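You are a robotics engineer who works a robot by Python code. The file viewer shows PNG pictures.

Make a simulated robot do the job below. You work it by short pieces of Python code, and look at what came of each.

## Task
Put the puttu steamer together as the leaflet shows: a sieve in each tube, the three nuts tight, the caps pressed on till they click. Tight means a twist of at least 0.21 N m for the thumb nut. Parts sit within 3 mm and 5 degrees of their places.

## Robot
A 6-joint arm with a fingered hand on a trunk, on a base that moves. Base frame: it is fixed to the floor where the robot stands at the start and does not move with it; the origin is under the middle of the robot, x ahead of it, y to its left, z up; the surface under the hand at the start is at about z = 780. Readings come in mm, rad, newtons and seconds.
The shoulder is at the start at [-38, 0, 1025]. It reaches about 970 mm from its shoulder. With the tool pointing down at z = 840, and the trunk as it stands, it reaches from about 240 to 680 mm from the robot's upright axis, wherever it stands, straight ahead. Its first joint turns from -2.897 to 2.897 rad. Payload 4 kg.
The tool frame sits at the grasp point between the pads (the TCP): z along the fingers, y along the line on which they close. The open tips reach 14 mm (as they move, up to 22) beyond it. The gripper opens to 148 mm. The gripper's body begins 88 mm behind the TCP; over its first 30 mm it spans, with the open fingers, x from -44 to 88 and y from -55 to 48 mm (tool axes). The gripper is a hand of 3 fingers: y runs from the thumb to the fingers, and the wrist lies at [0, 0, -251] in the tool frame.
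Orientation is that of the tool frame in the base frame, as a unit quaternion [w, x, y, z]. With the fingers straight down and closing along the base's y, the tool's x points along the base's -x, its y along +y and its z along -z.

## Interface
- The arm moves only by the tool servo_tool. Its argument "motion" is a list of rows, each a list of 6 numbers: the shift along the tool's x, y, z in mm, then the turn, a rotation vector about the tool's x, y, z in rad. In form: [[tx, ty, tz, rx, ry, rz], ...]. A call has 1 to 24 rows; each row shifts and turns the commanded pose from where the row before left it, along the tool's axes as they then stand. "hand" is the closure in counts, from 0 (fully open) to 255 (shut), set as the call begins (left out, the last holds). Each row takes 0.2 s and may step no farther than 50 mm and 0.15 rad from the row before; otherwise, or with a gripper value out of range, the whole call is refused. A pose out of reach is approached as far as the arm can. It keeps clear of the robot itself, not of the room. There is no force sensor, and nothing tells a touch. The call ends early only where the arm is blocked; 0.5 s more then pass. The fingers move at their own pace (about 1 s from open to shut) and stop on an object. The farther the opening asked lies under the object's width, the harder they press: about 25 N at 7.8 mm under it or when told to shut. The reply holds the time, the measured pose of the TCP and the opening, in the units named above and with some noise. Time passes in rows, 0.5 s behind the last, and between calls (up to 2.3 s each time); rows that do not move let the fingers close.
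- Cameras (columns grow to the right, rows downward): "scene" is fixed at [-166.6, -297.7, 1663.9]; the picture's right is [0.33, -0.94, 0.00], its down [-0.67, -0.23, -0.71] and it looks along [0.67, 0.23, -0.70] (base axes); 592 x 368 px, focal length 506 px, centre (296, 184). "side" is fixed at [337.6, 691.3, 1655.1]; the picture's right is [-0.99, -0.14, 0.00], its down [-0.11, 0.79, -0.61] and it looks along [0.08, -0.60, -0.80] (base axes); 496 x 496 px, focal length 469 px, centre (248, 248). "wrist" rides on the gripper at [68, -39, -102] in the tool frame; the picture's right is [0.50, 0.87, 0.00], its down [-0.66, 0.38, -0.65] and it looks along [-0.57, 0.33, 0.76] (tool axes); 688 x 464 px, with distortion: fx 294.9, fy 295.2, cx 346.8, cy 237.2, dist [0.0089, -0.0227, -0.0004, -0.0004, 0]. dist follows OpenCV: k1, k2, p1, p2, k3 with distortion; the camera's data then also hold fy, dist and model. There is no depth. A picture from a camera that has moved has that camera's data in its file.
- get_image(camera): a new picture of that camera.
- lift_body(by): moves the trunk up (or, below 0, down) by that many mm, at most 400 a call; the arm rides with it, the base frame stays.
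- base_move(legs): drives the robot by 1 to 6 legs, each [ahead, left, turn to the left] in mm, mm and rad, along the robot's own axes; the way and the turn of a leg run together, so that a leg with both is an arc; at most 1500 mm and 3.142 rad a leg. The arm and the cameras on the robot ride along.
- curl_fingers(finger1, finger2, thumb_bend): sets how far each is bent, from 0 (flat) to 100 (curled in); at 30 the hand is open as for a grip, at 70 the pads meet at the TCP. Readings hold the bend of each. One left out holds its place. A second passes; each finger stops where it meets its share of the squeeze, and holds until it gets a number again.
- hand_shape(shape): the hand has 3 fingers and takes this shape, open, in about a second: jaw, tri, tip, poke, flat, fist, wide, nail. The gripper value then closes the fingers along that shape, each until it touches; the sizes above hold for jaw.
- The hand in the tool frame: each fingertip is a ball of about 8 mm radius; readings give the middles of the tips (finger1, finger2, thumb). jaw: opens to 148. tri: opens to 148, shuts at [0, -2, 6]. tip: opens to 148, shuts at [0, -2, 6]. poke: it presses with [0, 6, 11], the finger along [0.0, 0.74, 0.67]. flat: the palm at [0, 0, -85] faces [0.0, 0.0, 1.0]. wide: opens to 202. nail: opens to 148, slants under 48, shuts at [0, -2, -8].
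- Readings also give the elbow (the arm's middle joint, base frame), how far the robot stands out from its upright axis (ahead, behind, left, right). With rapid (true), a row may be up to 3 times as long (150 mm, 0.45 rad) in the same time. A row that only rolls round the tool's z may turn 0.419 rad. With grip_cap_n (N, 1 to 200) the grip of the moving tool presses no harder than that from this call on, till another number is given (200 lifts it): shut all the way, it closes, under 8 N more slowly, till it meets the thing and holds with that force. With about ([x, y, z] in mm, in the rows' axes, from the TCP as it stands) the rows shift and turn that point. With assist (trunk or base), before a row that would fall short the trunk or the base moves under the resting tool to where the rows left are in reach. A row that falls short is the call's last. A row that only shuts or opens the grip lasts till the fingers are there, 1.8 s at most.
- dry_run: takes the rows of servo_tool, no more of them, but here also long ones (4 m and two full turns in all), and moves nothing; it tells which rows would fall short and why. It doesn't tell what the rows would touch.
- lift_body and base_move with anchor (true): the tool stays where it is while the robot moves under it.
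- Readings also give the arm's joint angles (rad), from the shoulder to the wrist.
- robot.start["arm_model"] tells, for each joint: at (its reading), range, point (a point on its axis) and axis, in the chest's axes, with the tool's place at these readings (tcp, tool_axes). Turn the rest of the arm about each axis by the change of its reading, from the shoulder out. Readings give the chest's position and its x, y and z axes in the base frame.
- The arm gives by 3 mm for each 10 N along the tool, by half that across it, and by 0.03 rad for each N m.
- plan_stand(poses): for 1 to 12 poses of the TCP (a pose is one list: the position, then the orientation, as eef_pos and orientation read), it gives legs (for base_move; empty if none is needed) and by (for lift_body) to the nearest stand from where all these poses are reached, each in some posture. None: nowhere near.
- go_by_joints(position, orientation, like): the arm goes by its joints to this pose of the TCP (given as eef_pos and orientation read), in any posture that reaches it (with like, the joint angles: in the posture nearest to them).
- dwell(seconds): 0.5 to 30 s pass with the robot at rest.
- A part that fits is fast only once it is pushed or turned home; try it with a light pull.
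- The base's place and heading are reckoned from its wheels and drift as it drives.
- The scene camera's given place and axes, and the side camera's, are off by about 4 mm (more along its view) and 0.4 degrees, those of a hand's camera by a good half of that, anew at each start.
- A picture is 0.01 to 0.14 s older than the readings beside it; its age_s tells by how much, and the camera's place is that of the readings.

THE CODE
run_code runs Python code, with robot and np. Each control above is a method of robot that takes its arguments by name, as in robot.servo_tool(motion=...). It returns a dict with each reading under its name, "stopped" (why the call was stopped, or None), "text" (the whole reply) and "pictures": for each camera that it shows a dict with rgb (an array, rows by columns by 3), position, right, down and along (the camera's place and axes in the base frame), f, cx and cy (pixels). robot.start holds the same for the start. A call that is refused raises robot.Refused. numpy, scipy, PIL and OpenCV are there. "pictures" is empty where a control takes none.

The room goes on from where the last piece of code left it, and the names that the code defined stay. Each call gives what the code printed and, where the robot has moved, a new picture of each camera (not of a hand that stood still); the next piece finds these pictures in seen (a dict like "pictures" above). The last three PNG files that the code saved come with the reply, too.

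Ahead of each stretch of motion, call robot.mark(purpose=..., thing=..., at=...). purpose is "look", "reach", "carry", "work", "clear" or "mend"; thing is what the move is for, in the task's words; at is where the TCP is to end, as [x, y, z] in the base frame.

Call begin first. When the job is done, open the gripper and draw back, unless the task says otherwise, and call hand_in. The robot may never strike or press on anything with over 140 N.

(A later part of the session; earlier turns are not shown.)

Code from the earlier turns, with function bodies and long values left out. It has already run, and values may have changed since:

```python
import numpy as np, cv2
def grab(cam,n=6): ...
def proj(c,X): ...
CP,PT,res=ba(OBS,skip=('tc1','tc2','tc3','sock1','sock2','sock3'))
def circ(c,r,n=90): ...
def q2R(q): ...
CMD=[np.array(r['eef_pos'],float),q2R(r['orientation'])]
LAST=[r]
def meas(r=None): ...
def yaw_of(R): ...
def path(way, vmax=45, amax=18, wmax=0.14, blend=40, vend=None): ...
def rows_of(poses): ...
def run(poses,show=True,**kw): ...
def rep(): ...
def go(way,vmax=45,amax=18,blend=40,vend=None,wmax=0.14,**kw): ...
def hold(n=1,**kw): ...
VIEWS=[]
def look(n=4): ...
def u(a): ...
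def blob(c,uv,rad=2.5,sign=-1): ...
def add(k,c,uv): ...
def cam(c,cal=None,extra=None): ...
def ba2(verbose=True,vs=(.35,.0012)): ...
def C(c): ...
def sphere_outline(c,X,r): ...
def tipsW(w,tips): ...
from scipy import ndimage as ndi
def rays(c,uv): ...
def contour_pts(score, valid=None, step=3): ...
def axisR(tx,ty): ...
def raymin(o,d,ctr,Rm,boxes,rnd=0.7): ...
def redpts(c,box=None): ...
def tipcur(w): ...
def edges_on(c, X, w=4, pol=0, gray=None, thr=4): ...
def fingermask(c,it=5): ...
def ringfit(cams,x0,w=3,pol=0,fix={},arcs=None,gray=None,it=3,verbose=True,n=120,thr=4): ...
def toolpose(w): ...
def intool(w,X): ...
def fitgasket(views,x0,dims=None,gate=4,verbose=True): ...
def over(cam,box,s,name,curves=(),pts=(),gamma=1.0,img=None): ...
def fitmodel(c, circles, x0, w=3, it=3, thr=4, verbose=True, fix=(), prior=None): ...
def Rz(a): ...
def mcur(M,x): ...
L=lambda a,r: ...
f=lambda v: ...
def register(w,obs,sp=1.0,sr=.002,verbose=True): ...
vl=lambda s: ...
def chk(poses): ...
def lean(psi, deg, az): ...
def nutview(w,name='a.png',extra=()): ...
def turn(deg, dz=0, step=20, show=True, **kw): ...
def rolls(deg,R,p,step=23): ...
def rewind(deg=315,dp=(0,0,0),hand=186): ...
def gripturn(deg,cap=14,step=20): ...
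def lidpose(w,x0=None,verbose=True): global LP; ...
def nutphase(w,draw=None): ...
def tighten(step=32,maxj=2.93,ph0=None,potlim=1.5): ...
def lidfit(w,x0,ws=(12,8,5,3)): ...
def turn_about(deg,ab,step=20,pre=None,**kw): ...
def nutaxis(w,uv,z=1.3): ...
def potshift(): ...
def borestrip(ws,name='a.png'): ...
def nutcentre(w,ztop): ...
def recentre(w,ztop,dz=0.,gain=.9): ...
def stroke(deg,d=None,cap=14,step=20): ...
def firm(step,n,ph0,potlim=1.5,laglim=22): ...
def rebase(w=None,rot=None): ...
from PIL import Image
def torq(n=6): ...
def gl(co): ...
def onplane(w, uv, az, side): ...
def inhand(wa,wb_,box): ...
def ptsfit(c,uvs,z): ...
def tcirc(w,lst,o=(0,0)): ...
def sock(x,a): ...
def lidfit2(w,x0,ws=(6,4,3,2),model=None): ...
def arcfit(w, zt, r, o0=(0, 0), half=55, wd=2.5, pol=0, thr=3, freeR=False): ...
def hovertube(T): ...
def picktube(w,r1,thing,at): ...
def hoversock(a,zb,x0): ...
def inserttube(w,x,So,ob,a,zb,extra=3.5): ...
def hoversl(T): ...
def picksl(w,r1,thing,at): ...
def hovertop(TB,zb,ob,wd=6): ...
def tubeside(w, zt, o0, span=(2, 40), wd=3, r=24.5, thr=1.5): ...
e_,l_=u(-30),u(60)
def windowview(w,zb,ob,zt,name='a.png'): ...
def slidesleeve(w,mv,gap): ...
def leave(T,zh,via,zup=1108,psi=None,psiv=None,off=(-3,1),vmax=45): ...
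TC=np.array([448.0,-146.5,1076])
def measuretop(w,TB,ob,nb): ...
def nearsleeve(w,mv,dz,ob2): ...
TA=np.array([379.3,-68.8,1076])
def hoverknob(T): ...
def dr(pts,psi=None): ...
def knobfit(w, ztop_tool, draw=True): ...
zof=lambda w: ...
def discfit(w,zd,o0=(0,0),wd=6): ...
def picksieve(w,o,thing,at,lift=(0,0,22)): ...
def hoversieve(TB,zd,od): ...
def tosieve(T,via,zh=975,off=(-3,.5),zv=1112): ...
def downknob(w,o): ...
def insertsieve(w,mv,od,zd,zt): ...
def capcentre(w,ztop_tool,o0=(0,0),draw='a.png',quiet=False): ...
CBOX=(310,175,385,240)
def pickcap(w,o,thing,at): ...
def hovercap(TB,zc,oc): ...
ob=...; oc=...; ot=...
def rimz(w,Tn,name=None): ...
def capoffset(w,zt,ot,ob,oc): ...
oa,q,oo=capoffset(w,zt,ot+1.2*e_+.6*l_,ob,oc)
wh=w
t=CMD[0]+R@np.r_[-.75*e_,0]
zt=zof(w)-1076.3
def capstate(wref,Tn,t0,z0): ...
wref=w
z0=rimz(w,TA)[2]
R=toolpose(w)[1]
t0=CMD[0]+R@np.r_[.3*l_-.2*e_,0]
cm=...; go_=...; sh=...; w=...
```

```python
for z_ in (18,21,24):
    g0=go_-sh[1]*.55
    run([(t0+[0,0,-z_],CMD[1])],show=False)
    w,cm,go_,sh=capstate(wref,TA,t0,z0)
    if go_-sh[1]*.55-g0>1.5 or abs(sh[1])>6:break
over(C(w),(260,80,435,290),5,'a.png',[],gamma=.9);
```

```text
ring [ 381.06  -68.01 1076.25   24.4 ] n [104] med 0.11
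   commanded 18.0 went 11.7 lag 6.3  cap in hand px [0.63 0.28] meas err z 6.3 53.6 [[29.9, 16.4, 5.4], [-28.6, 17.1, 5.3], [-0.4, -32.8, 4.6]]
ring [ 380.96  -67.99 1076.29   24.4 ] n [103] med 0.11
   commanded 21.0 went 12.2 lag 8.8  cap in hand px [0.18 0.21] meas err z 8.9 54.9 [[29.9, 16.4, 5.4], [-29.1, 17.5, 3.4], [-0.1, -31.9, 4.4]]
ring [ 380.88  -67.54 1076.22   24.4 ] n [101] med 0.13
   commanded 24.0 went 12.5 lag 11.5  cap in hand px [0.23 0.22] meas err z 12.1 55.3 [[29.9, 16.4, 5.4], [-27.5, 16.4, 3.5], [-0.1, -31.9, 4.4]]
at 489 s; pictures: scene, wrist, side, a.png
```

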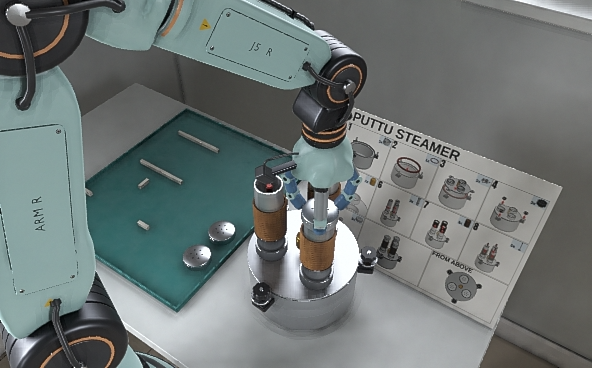

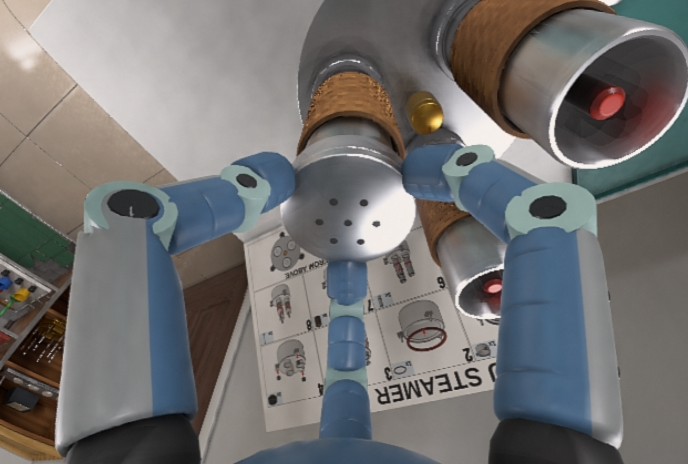

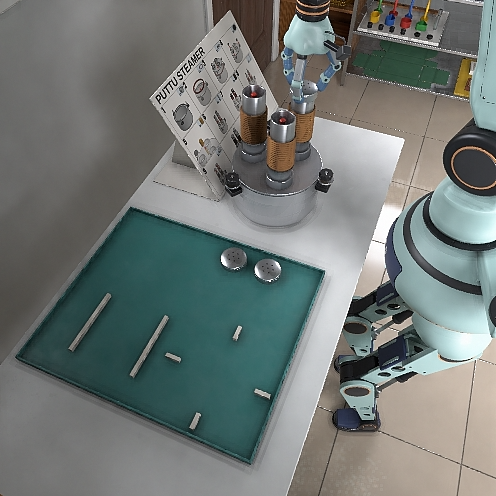

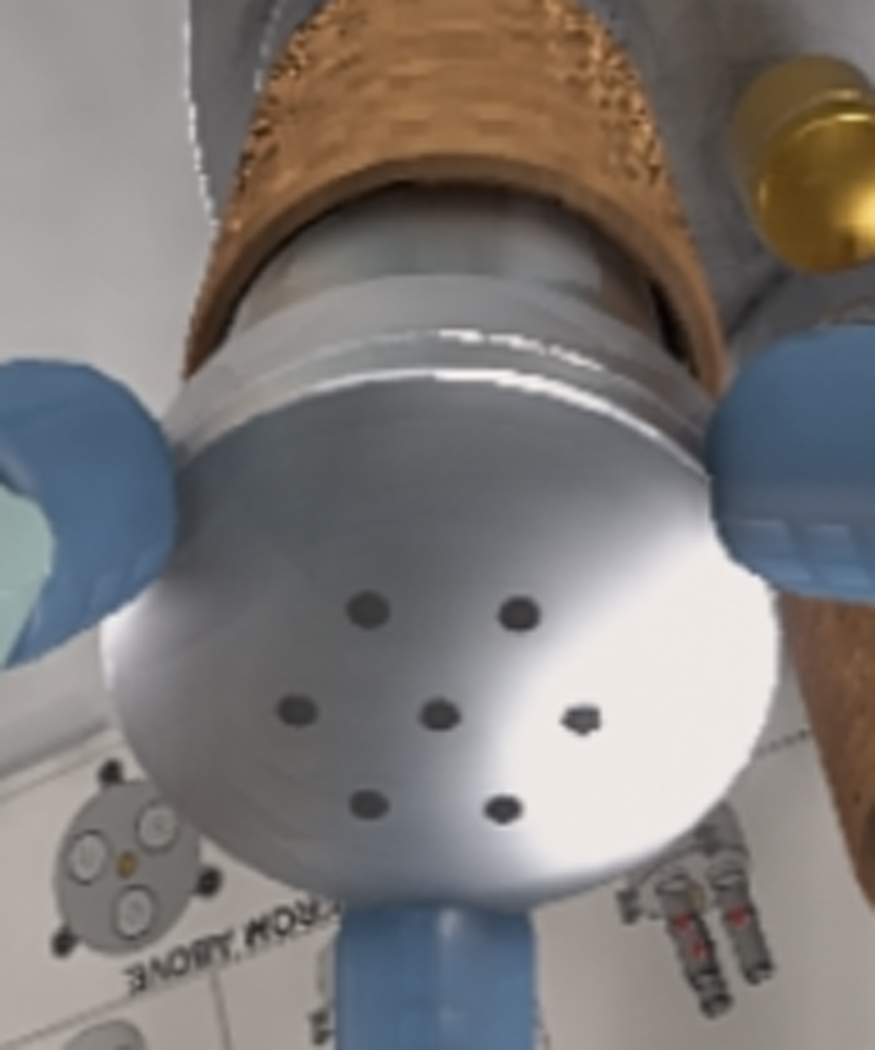

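```python
def capscale(wref,w):
    x0,y0,x1,y1=(312,192,384,250);a=wref['rgb'][y0:y1,x0:x1].mean(2).astype(np.float32);b=w['rgb'][y0:y1,x0:x1].mean(2).astype(np.float32)
    def holes(v):
        c=C(v);g=np.log(v['rgb'].mean(2).astype(np.float32)+10);dog=cv2.GaussianBlur(g,(0,0),4)-cv2.GaussianBlur(g,(0,0),1.6)
        mx=(dog==ndi.maximum_filter(dog,7))&(dog>.08);mx[:192]=0;mx[250:]=0;mx[:,:312]=0;mx[:,385:]=0
        q={'rgb':g[...,None]};return np.array([blob(q,(x_,y_),rad=6.5) for y_,x_ in zip(*np.nonzero(mx))])
    A,B=holes(wref),holes(w);m=np.linalg.norm(A[:,None]-B[None],axis=2);i=m.argmin(1);ok=m.min(1)<6;A=A[ok];B=B[i[ok]]
    a=A-A.mean(0);b=B-B.mean(0);k=(a*b).sum()/(a*a).sum()
    return 125*(k-1),B.mean(0)-A.mean(0),ok.sum()
for v in VIEWS[-5:]:print(capscale(wref,v))
for z_ in (27,30):
    g0=go_
    run([(t0+[0,0,-z_],CMD[1])],show=False)
    w,cm,go_,sh=capstate(wref,TA,t0,z0);print(capscale(wref,w))
    if go_-g0>1.5 or abs(sh[1])>6:break
over(C(w),(260,80,435,290),5,'a.png',[],gamma=.9);
```

```text
(np.float64(-0.030311217937312174), array([1.42, 0.36]), np.int64(7))
(np.float64(0.07881165819575986), array([1.86, 0.91]), np.int64(7))
(np.float64(1.286496587587893), array([1.09, 0.71]), np.int64(7))
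(np.float64(1.6745066408869191), array([0.72, 0.66]), np.int64(7))
(np.float64(2.219501000711527), array([0.67, 0.67]), np.int64(7))
ring [ 381.5   -68.52 1074.35   24.4 ] n [99] med 0.12
   commanded 27.0 went 13.2 lag 13.8  cap in hand px [0.76 0.57] meas err z 14.6 55.8 [[29.9, 16.4, 5.4], [-27.5, 16.4, 3.5], [-0.1, -31.9, 4.4]]
(np.float64(2.590452903645124), array([1.05, 1.11]), np.int64(7))
ring [ 382.13  -68.58 1075.6    24.4 ] n [97] med 0.17
   commanded 30.0 went 13.8 lag 16.2  cap in hand px [0.69 0.88] meas err z 17.2 56.6 [[31.5, 15.7, 5.2], [-28.2, 16.3, 3.0], [-0.1, -31.9, 4.4]]
(np.float64(3.11995714175986), array([0.98, 1.52]), np.int64(7))
at 490 s; pictures: scene, wrist, side, a.png
```

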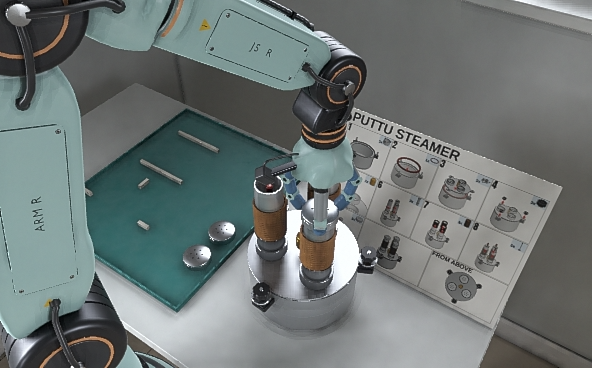

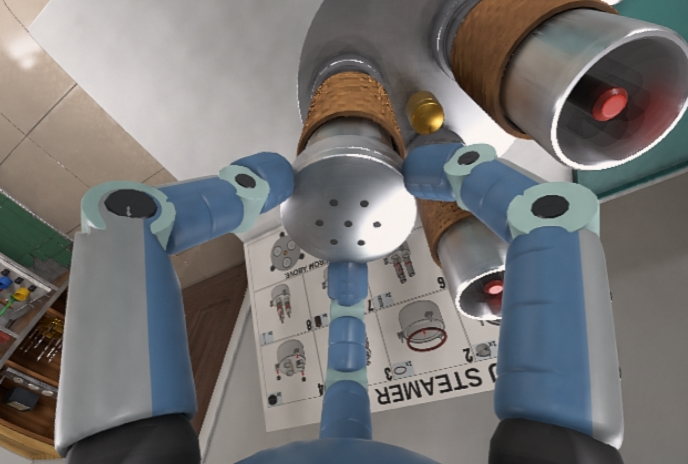

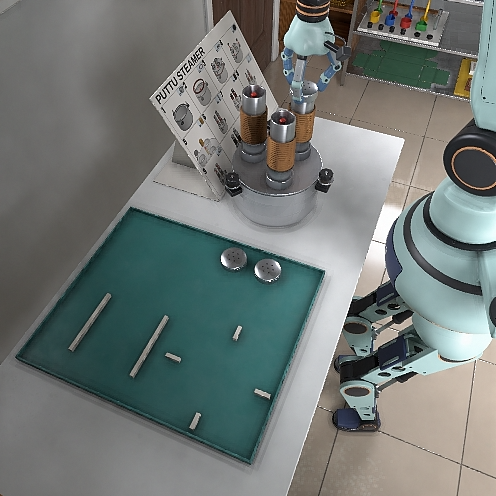

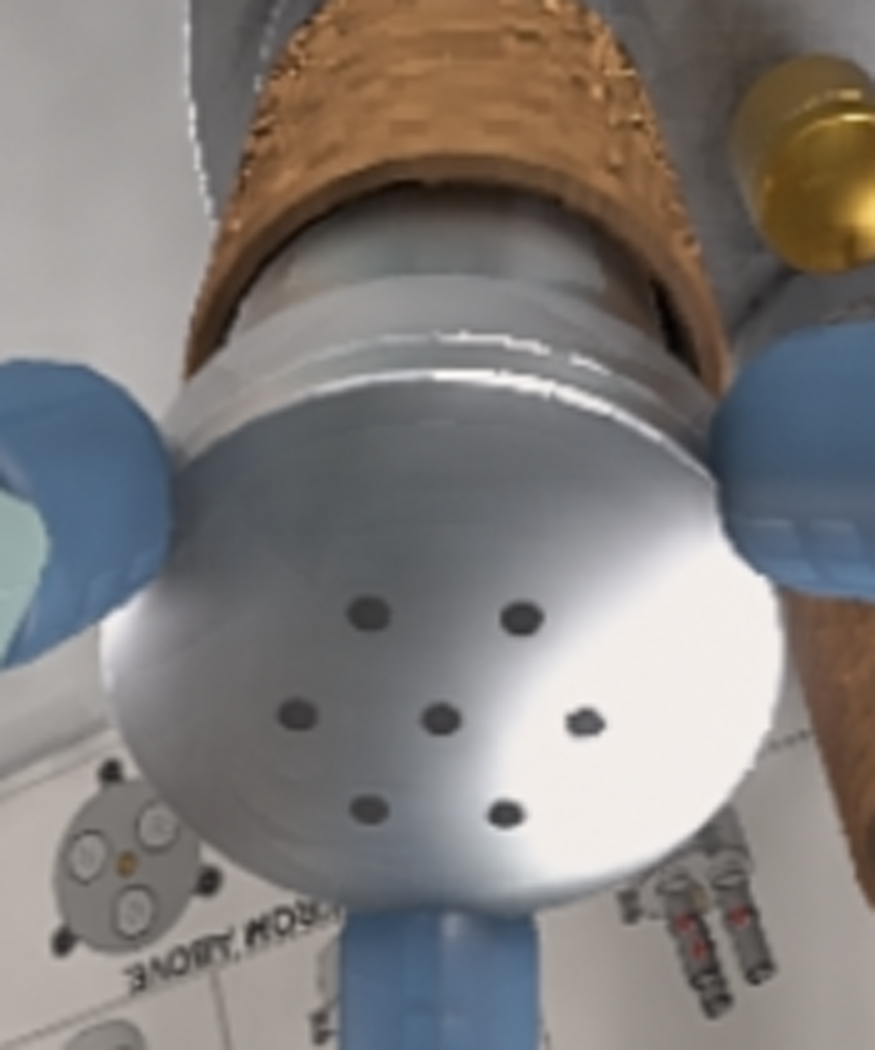

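```python
def boxshift(a,b,box):
    return inhand(a,b,box)
sA=grab('scene',8);dA=grab('side',8);wA=w
SLB=(298,236,338,274)
run([(t0+[0,0,-z_],CMD[1]) for z_ in (24,17,13,11,9.5)],show=False)
w,cm,go_,sh=capstate(wref,TA,t0,z0);print(capscale(wref,w))
sB=grab('scene',8);dB=grab('side',8)
print('sleeve in scene',boxshift(sA,sB,SLB),'cap in scene',boxshift(sA,sB,(305,198,335,222)),'sleeve in side',boxshift(dA,dB,(292,108,318,150)))
print('sleeve in wrist',boxshift(wA,w,(305,85,390,125)),'weight in wrist',boxshift(wA,w,(405,88,446,136)))
a=[over(C(v),(280,50,435,200),4,None,[],gamma=.9) for v in (wA,w)];Image.fromarray(np.hstack(a)).save('a.png')
for v in(sA,sB):v['name']='scene'
a=[over(C(v),(290,185,350,300),8,None,[],gamma=.9) for v in (sA,sB)];Image.fromarray(np.hstack(a)).save('b.png')
```

```text
ring [ 382.92  -66.53 1076.22   24.4 ] n [107] med 0.10
   commanded 9.5 went 9.8 lag -0.3  cap in hand px [0.22 1.39] meas err z -0.5 53.9 [[28.6, 17.1, 6.3], [-28.0, 15.4, 4.0], [-0.4, -30.5, 3.8]]
(np.float64(-0.9294449502597335), array([1.13, 1.6 ]), np.int64(7))
sleeve in scene [ 0.2 -0.1] cap in scene [ 1.61 -0.91] sleeve in side [-0.44 -0.34]
sleeve in wrist [-0.21  0.73] weight in wrist [-1.5  -2.39]
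at 492 s; pictures: scene, wrist, side, a.png, b.png
```

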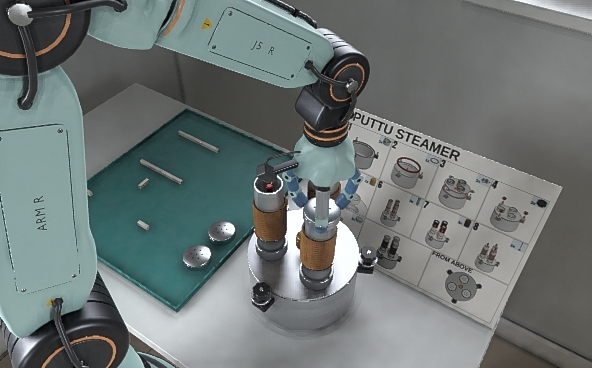

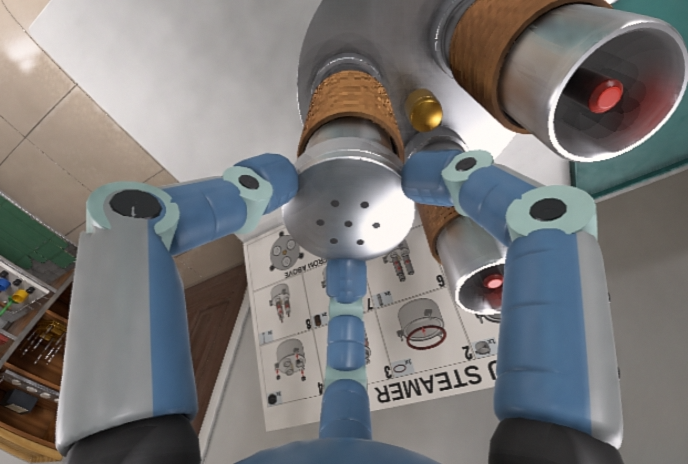

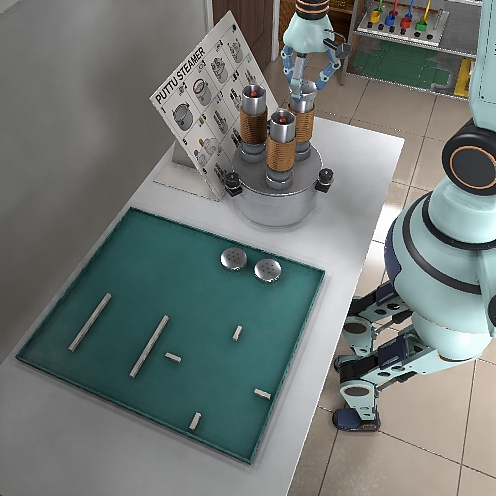

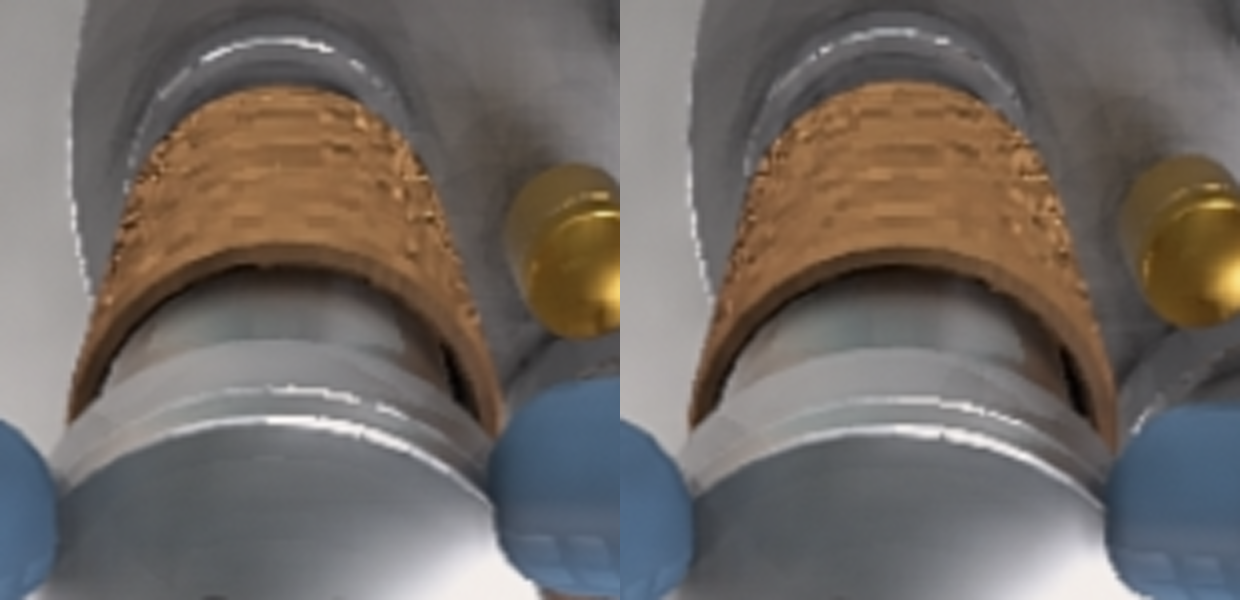

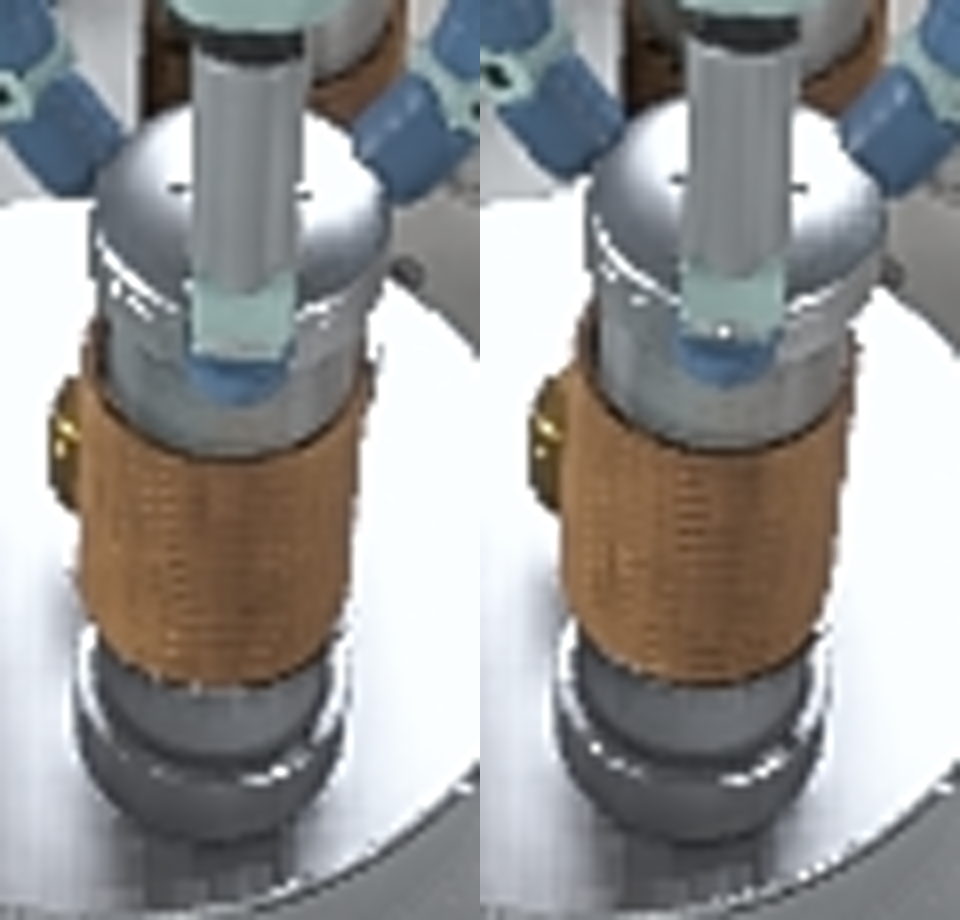

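```python
wB=w
run([(t0+[0,0,-z_],CMD[1]) for z_ in (8,6.3)],show=False)
w,cm,go_,sh=capstate(wref,TA,t0,z0);print(capscale(wref,w))
sC=grab('scene',8);dC=grab('side',8);sC['name']='scene'
print('sleeve in scene',boxshift(sB,sC,(302,236,334,274)),'cap in scene',boxshift(sB,sC,(305,198,335,222)),'sleeve in side',boxshift(dB,dC,(296,108,314,150)))
print('sleeve in wrist',boxshift(wB,w,(305,85,390,125)),'weight in wrist',boxshift(wB,w,(405,88,446,136)))
a=[over(C(v),(280,50,435,200),4,None,[],gamma=.9) for v in (wB,w)];Image.fromarray(np.hstack(a)).save('a.png')
a=[over(C(v),(290,185,350,300),8,None,[],gamma=.9) for v in (sB,sC)];Image.fromarray(np.hstack(a)).save('b.png')
```

```text
ring [ 381.71  -67.8  1074.5    24.4 ] n [111] med 0.13
   commanded 6.3 went 8.1 lag -1.8  cap in hand px [1.03 0.02] meas err z -2.7 53.8 [[28.6, 17.1, 6.3], [-26.6, 17.1, 3.8], [-0.4, -30.5, 3.8]]
(np.float64(-0.7485026198495032), array([1.63, 0.52]), np.int64(7))
sleeve in scene [-0.11 -0.59] cap in scene [-0.07 -0.76] sleeve in side [-0.01 -0.33]
sleeve in wrist [-0.25 -1.16] weight in wrist [-0.57 -1.31]
at 492 s; pictures: scene, wrist, side, a.png, b.png
```

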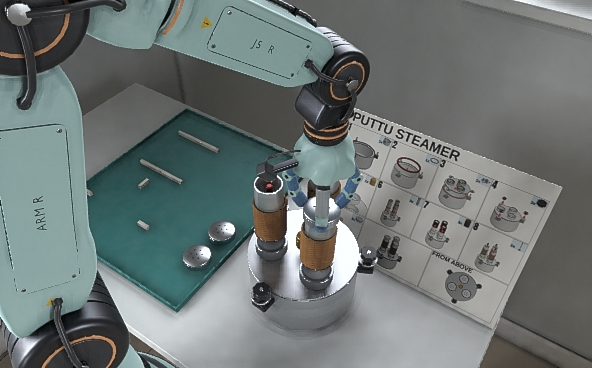

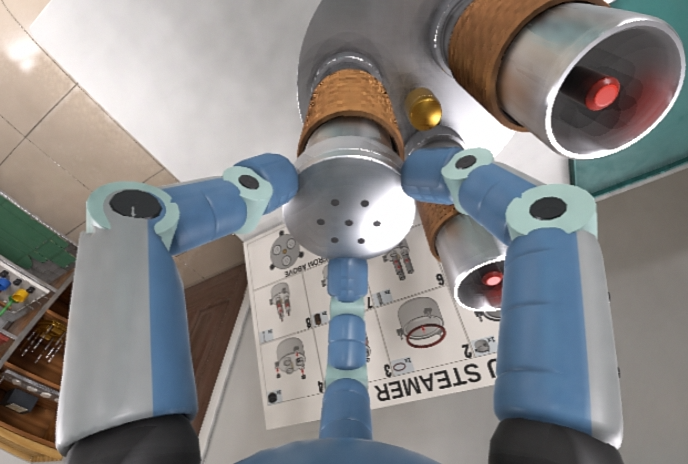

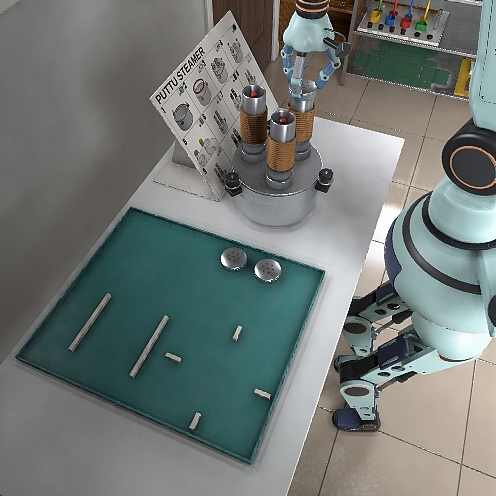

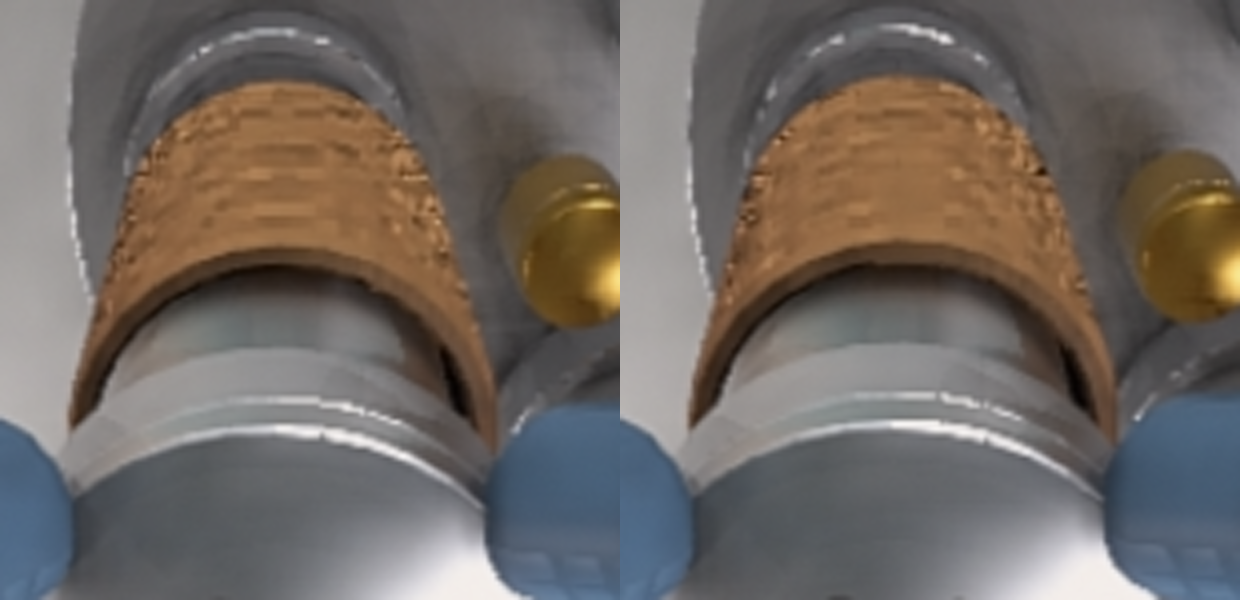

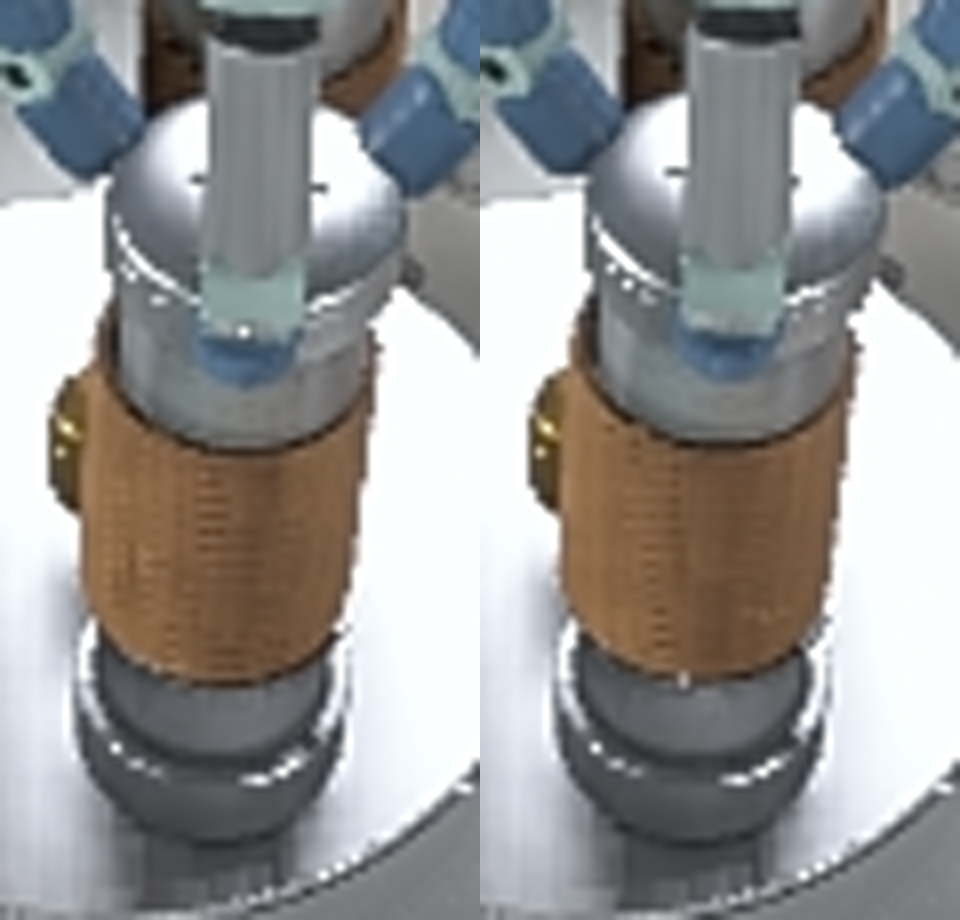

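```python
run([(t0+[0,0,-z_],CMD[1]) for z_ in (9,12,14)],show=False)
w,cm,go_,sh=capstate(wref,TA,t0,z0)
def tocap(T,via):
    pa,Ra=CMD[0].copy(),CMD[1].copy()
    return [(pa+[0,0,2.],Ra)]+path([(np.r_[pa[:2],1128],Ra),(np.r_[via,1118],Ra),(np.r_[T[:2]+[-3.5,1],900],Ra),(np.r_[T[:2]+[-3.5,1],838],Ra)],blend=22)
T=PT['cap1'];ps=tocap(T,(370,55));print(len(ps),np.array([q for q,_ in ps]))
if chk(ps):
    robot.mark(purpose='reach',thing='second cap',at=[382,105,806])
    run(ps,hand=131)
    w=look(5);o=capcentre(w,zof(w)-809.1)
    s=grab('scene',6);s['name']='scene'
    over(C(s),(235,145,375,310),6,'b.png',[])
```

```text
ring [ 380.59  -67.4  1075.67   24.4 ] n [103] med 0.13
   commanded 14.0 went 10.3 lag 3.7  cap in hand px [0.82 0.45] meas err z 3.6 54.0 [[28.6, 17.1, 6.3], [-26.6, 17.1, 3.8], [-0.4, -30.5, 3.8]]
16 [[ 343.16 -169.03 1082.5 ]
 [ 343.16 -169.03 1092.62]
 [ 343.51 -166.12 1119.  ]
 [ 347.6  -131.97 1126.35]
 [ 352.75  -89.03 1124.43]
 [ 357.89  -46.09 1122.51]
 [ 363.04   -3.14 1120.6 ]
 [ 368.14   39.41 1118.21]
 [ 371.     61.35 1090.78]
 [ 372.55   71.19 1048.64]
 [ 374.09   81.02 1006.51]
 [ 375.64   90.86  964.38]
 [ 377.19  100.69  922.24]
 [ 378.    105.88  879.56]
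 [ 378.    105.88  850.12]
 [ 378.    105.88  838.  ]]
every row is in reach
t 496.9 pos [381.6 105.6 835.2] err [ 3.6  -0.28 -2.8 ] rot err deg [ 0.14  0.18 -0.15] yaw -74.2 w 72.0 tips [[37.9, 22.2, 5.8], [-38.2, 21.5, 6.2], [-0.1, -43.4, 5.0]] j [-0.162, 0.508, 0.0, 2.306, -0.08, 0.213, -0.033]
cap centre [-0.31 -0.53] lat -0.61 rad -0.01 ring n 6 mean [-0.75 -0.54] r 12.00
at 497 s; pictures: scene, wrist, side, a.png, b.png
```

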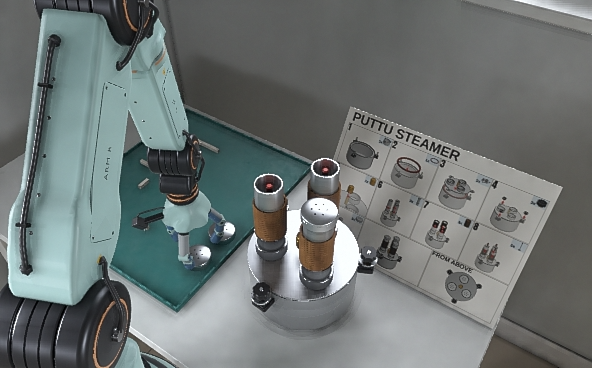

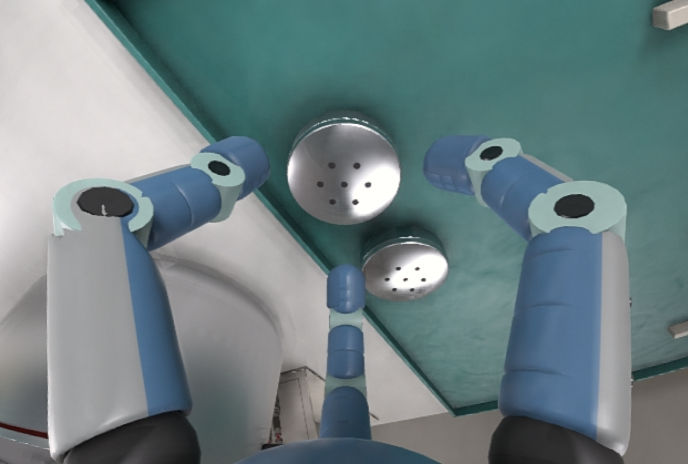

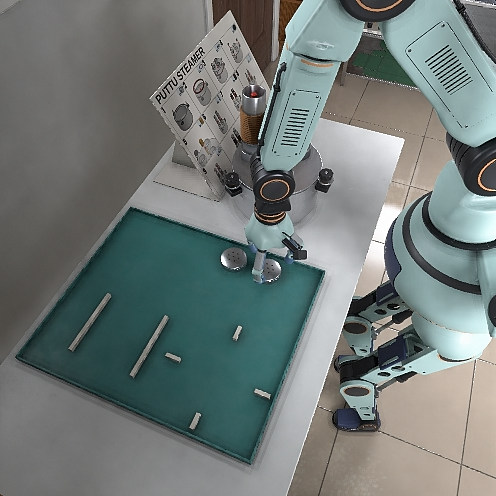

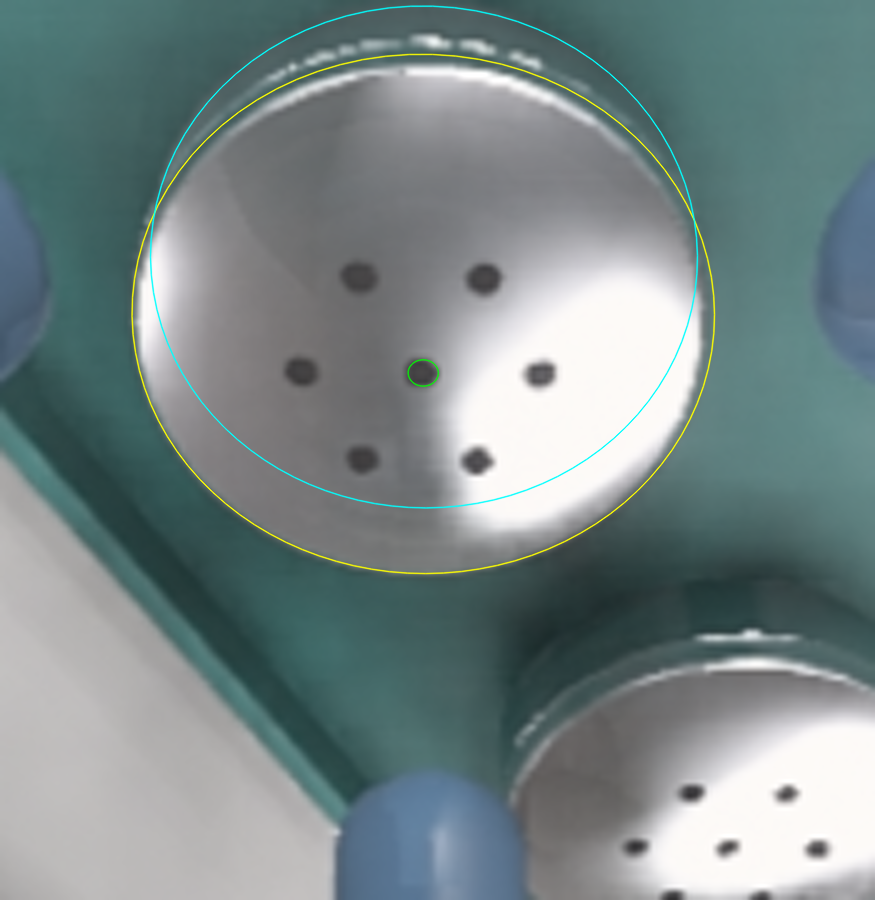

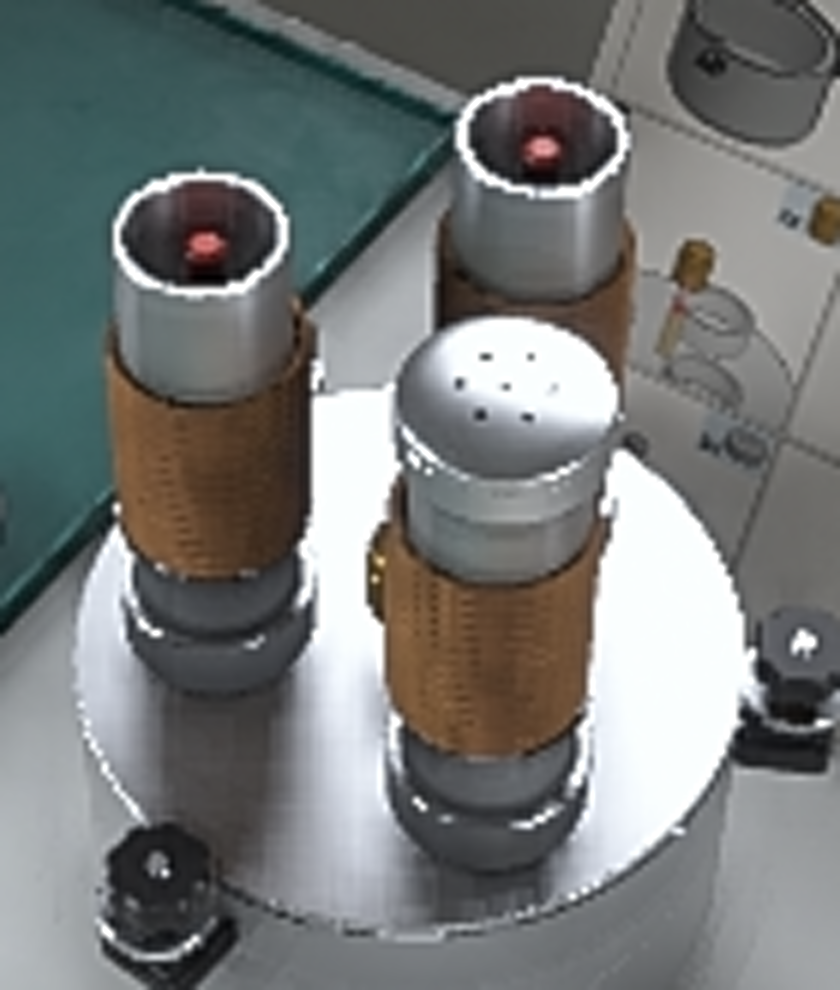

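```python
def pickcap(w,o,thing,at):
    R=toolpose(w)[1];t=CMD[0]+R@np.r_[o,0];t[2]=805.7+.7*(CMD[0][2]-zof(w))
    go([(t+[0,0,15],None),(t,None)],vmax=14,amax=8,blend=6)
    w=look(4);o=capcentre(w,zof(w)-809.1,draw=None);print('z',zof(w))
    dz=805.6-zof(w);mv=R@np.r_[o,0];mv[2]=dz if abs(dz)>.9 else 0
    if np.linalg.norm(mv[:2])>1.6 or mv[2]:run([(CMD[0]+mv*[.7,.7,1],CMD[1])],show=False)
    hold(1,hand=255,grip_cap_n=16)
    w0=look(4);zc=zof(w0)-809.1;capcentre(w0,zc,draw='b.png')
    robot.mark(purpose='carry',thing=thing,at=at)
    go([(CMD[0]+[0,0,24],None)],vmax=10,amax=7,vend=8)
    w=look(4);oc=capcentre(w,zc);print('zc',zc,capscale(w0,w))
    return w0,w,zc,oc
w0,w,zc,oc=pickcap(w,o,'second cap',[448,-147,1083])
```

```text
t 497.9 pos [379.  106.9 806.3] err [ 1.42  1.46 -0.85] rot err deg [ 0.14  0.18 -0.15] yaw -74.2 w 72.0 tips [[37.9, 22.2, 5.8], [-38.2, 21.5, 6.2], [-0.1, -43.4, 5.0]] j [-0.162, 0.597, 0.0, 2.293, -0.126, 0.138, 0.009]
cap centre [-1.1   1.67] lat 0.89 rad -1.79 ring n 6 mean [-1.62  1.5 ] r 12.11
z 806.3822875168707
t 499.7 pos [380.9 105.5 806.9] err [ 1.98  0.49 -0.25] rot err deg [ 0.07  0.09 -0.15] yaw -74.2 w 56.1 tips [[29.3, 17.2, 4.7], [-30.3, 16.8, 4.7], [0.1, -34.8, 4.9]] j [-0.161, 0.597, 0.0, 2.288, -0.12, 0.141, 0.002]
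cap centre [-0.27 -0.64] lat -0.69 rad 0.08 ring n 7 mean [-2.25  0.52] r 12.33
t 501.0 pos [381.9 104.2 829.3] err [ 2.98 -0.81 -1.85] rot err deg [ 0.23  0.11 -0.15] yaw -74.2 w 54.5 tips [[29.2, 15.7, 5.0], [-29.2, 17.4, 4.5], [-0.4, -33.9, 5.3]] j [-0.157, 0.527, 0.0, 2.302, -0.084, 0.197, -0.037]
cap centre [ 0.24 -0.6 ] lat -0.40 rad 0.51 ring n 6 mean [-0.15 -0.63] r 12.01
zc -2.3792239259362304 (np.float64(0.24633304902435538), array([ 0.8 , -0.81]), np.int64(8))
at 501 s; pictures: scene, wrist, side, b.png, a.png
```

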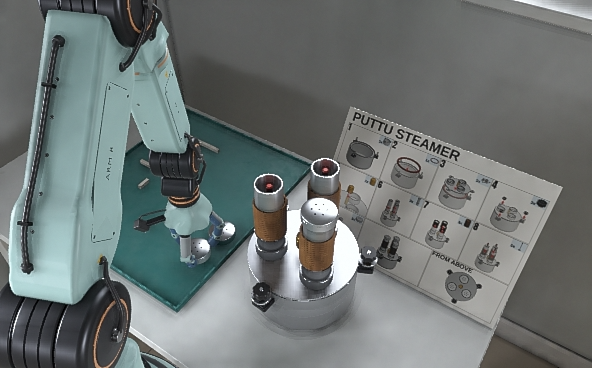

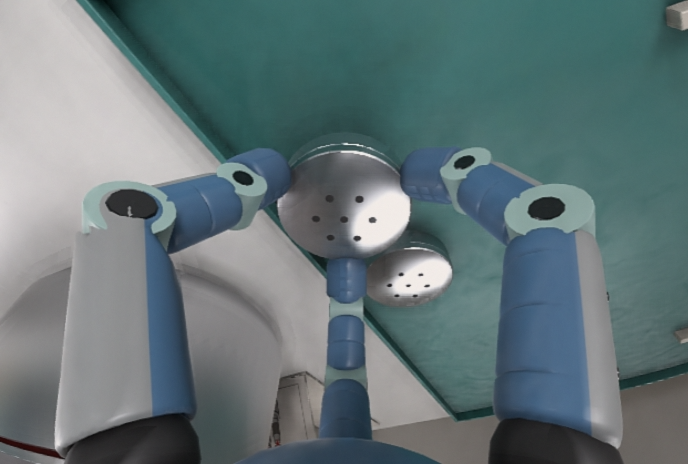

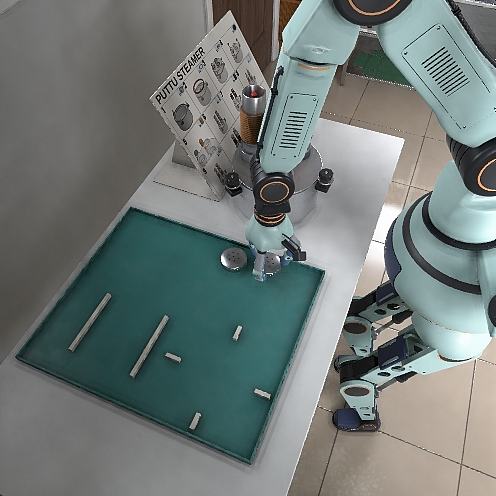

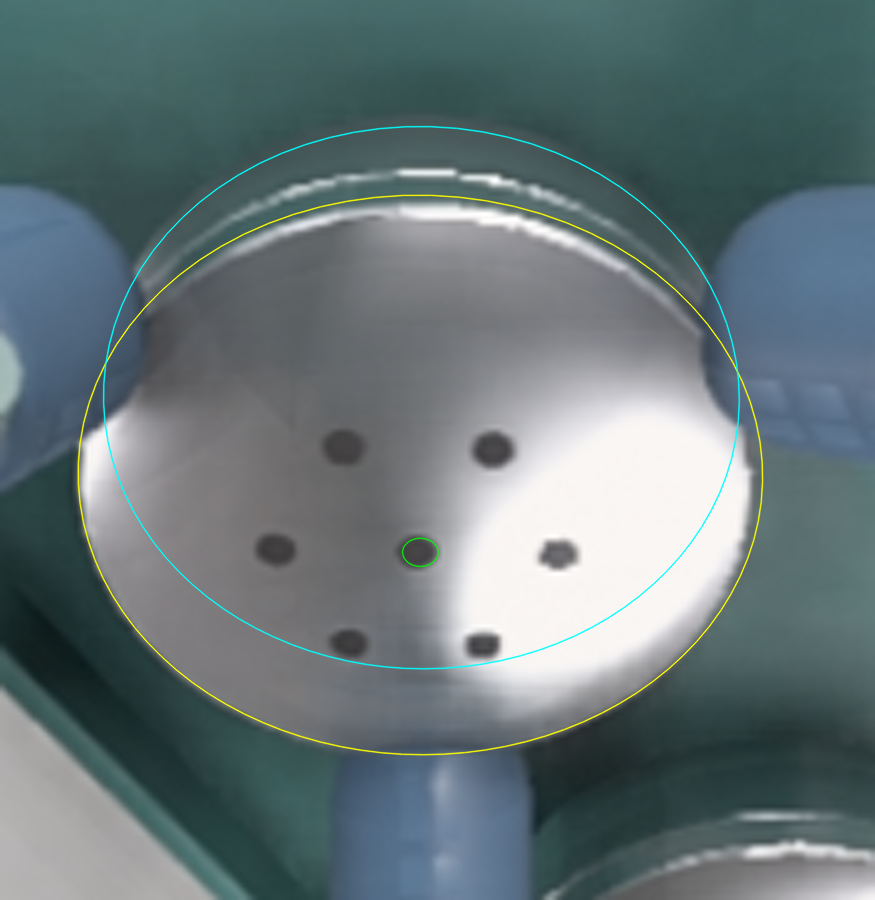

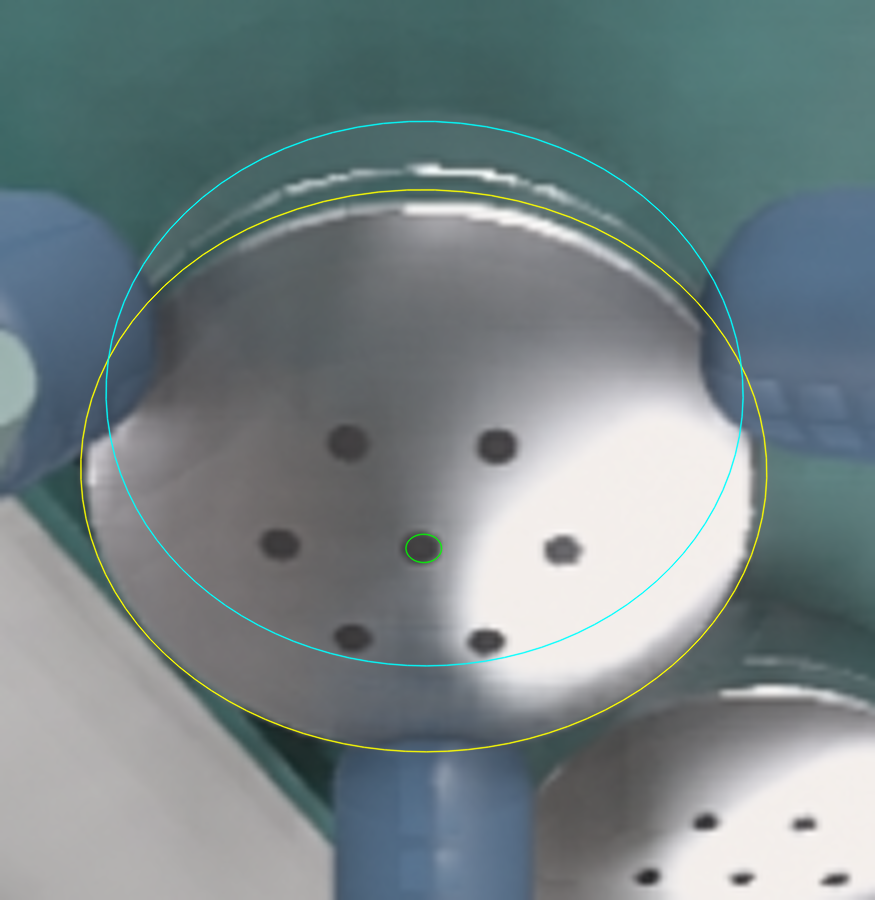

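```python
pa=CMD[0].copy();R=CMD[1];tC=np.r_[445.2,-146.6,0]-R@np.r_[oc,0]
way=[(np.r_[pa[:2]+[0,0],935],None),(np.r_[412,35,1125],None),(np.r_[tC[:2],1123.5],None)]
ps=path(way,blend=40,vmax=42,amax=12);print(len(ps),np.array([q for q,_ in ps]))
if chk(ps):
    run(ps);w,oc,ob,zt,ot=hovercap(TC,zc,oc)
    a_=Image.open('a.png');a_.save('c.png')
    oa,q,oo=capoffset(w,zt,ot,ob,oc)
```

```text
15 [[ 378.92  105.01  839.44]
 [ 378.92  105.01  859.57]
 [ 378.92  105.01  891.55]
 [ 380.37  101.93  932.33]
 [ 385.28   91.55  971.53]
 [ 391.96   77.41 1009.91]
 [ 398.64   63.27 1048.29]
 [ 405.33   49.12 1086.67]
 [ 412.23   28.54 1115.69]
 [ 419.6    -5.8  1124.66]
 [ 427.19  -46.55 1124.33]
 [ 434.78  -87.29 1123.99]
 [ 440.64 -118.73 1123.73]
 [ 444.32 -138.52 1123.57]
 [ 445.84 -146.66 1123.5 ]]
every row is in reach
t 504.4 pos [ 447.3 -147.3 1123.6] err [ 1.46 -0.64  0.1 ] rot err deg [ 0.21  0.27 -0.15] yaw -74.2 w 53.9 tips [[28.6, 17.0, 5.1], [-30.1, 17.0, 4.4], [-0.4, -33.9, 5.3]] j [0.466, 0.157, 0.0, 1.747, 0.061, 1.134, -0.764]
cap centre [ 0.2  -0.26] lat -0.13 rad 0.30 ring n 6 mean [-0.24 -0.2 ] r 11.93
arc [ 0.79 -0.67] r 29.50 n 45 med 0.05
zt 47.18856635808265 [ 448.65 -147.71 1123.78] skirt lat -0.19 rad 1.02 guess tube lat 0.37 rad 1.05
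arc [ 0.32 -0.32] r 23.50 n 44 med 0.10
flanks: lateral -0.04 radial 1.68 [[-0.3374, 0.0015, 40.0], [0.3279, 0.0085, 40.0]]
rim lat -0.12 rad 0.44 | cap lat -0.16 rad 0.66
at 504 s; pictures: scene, wrist, side, c.png, a.png
```

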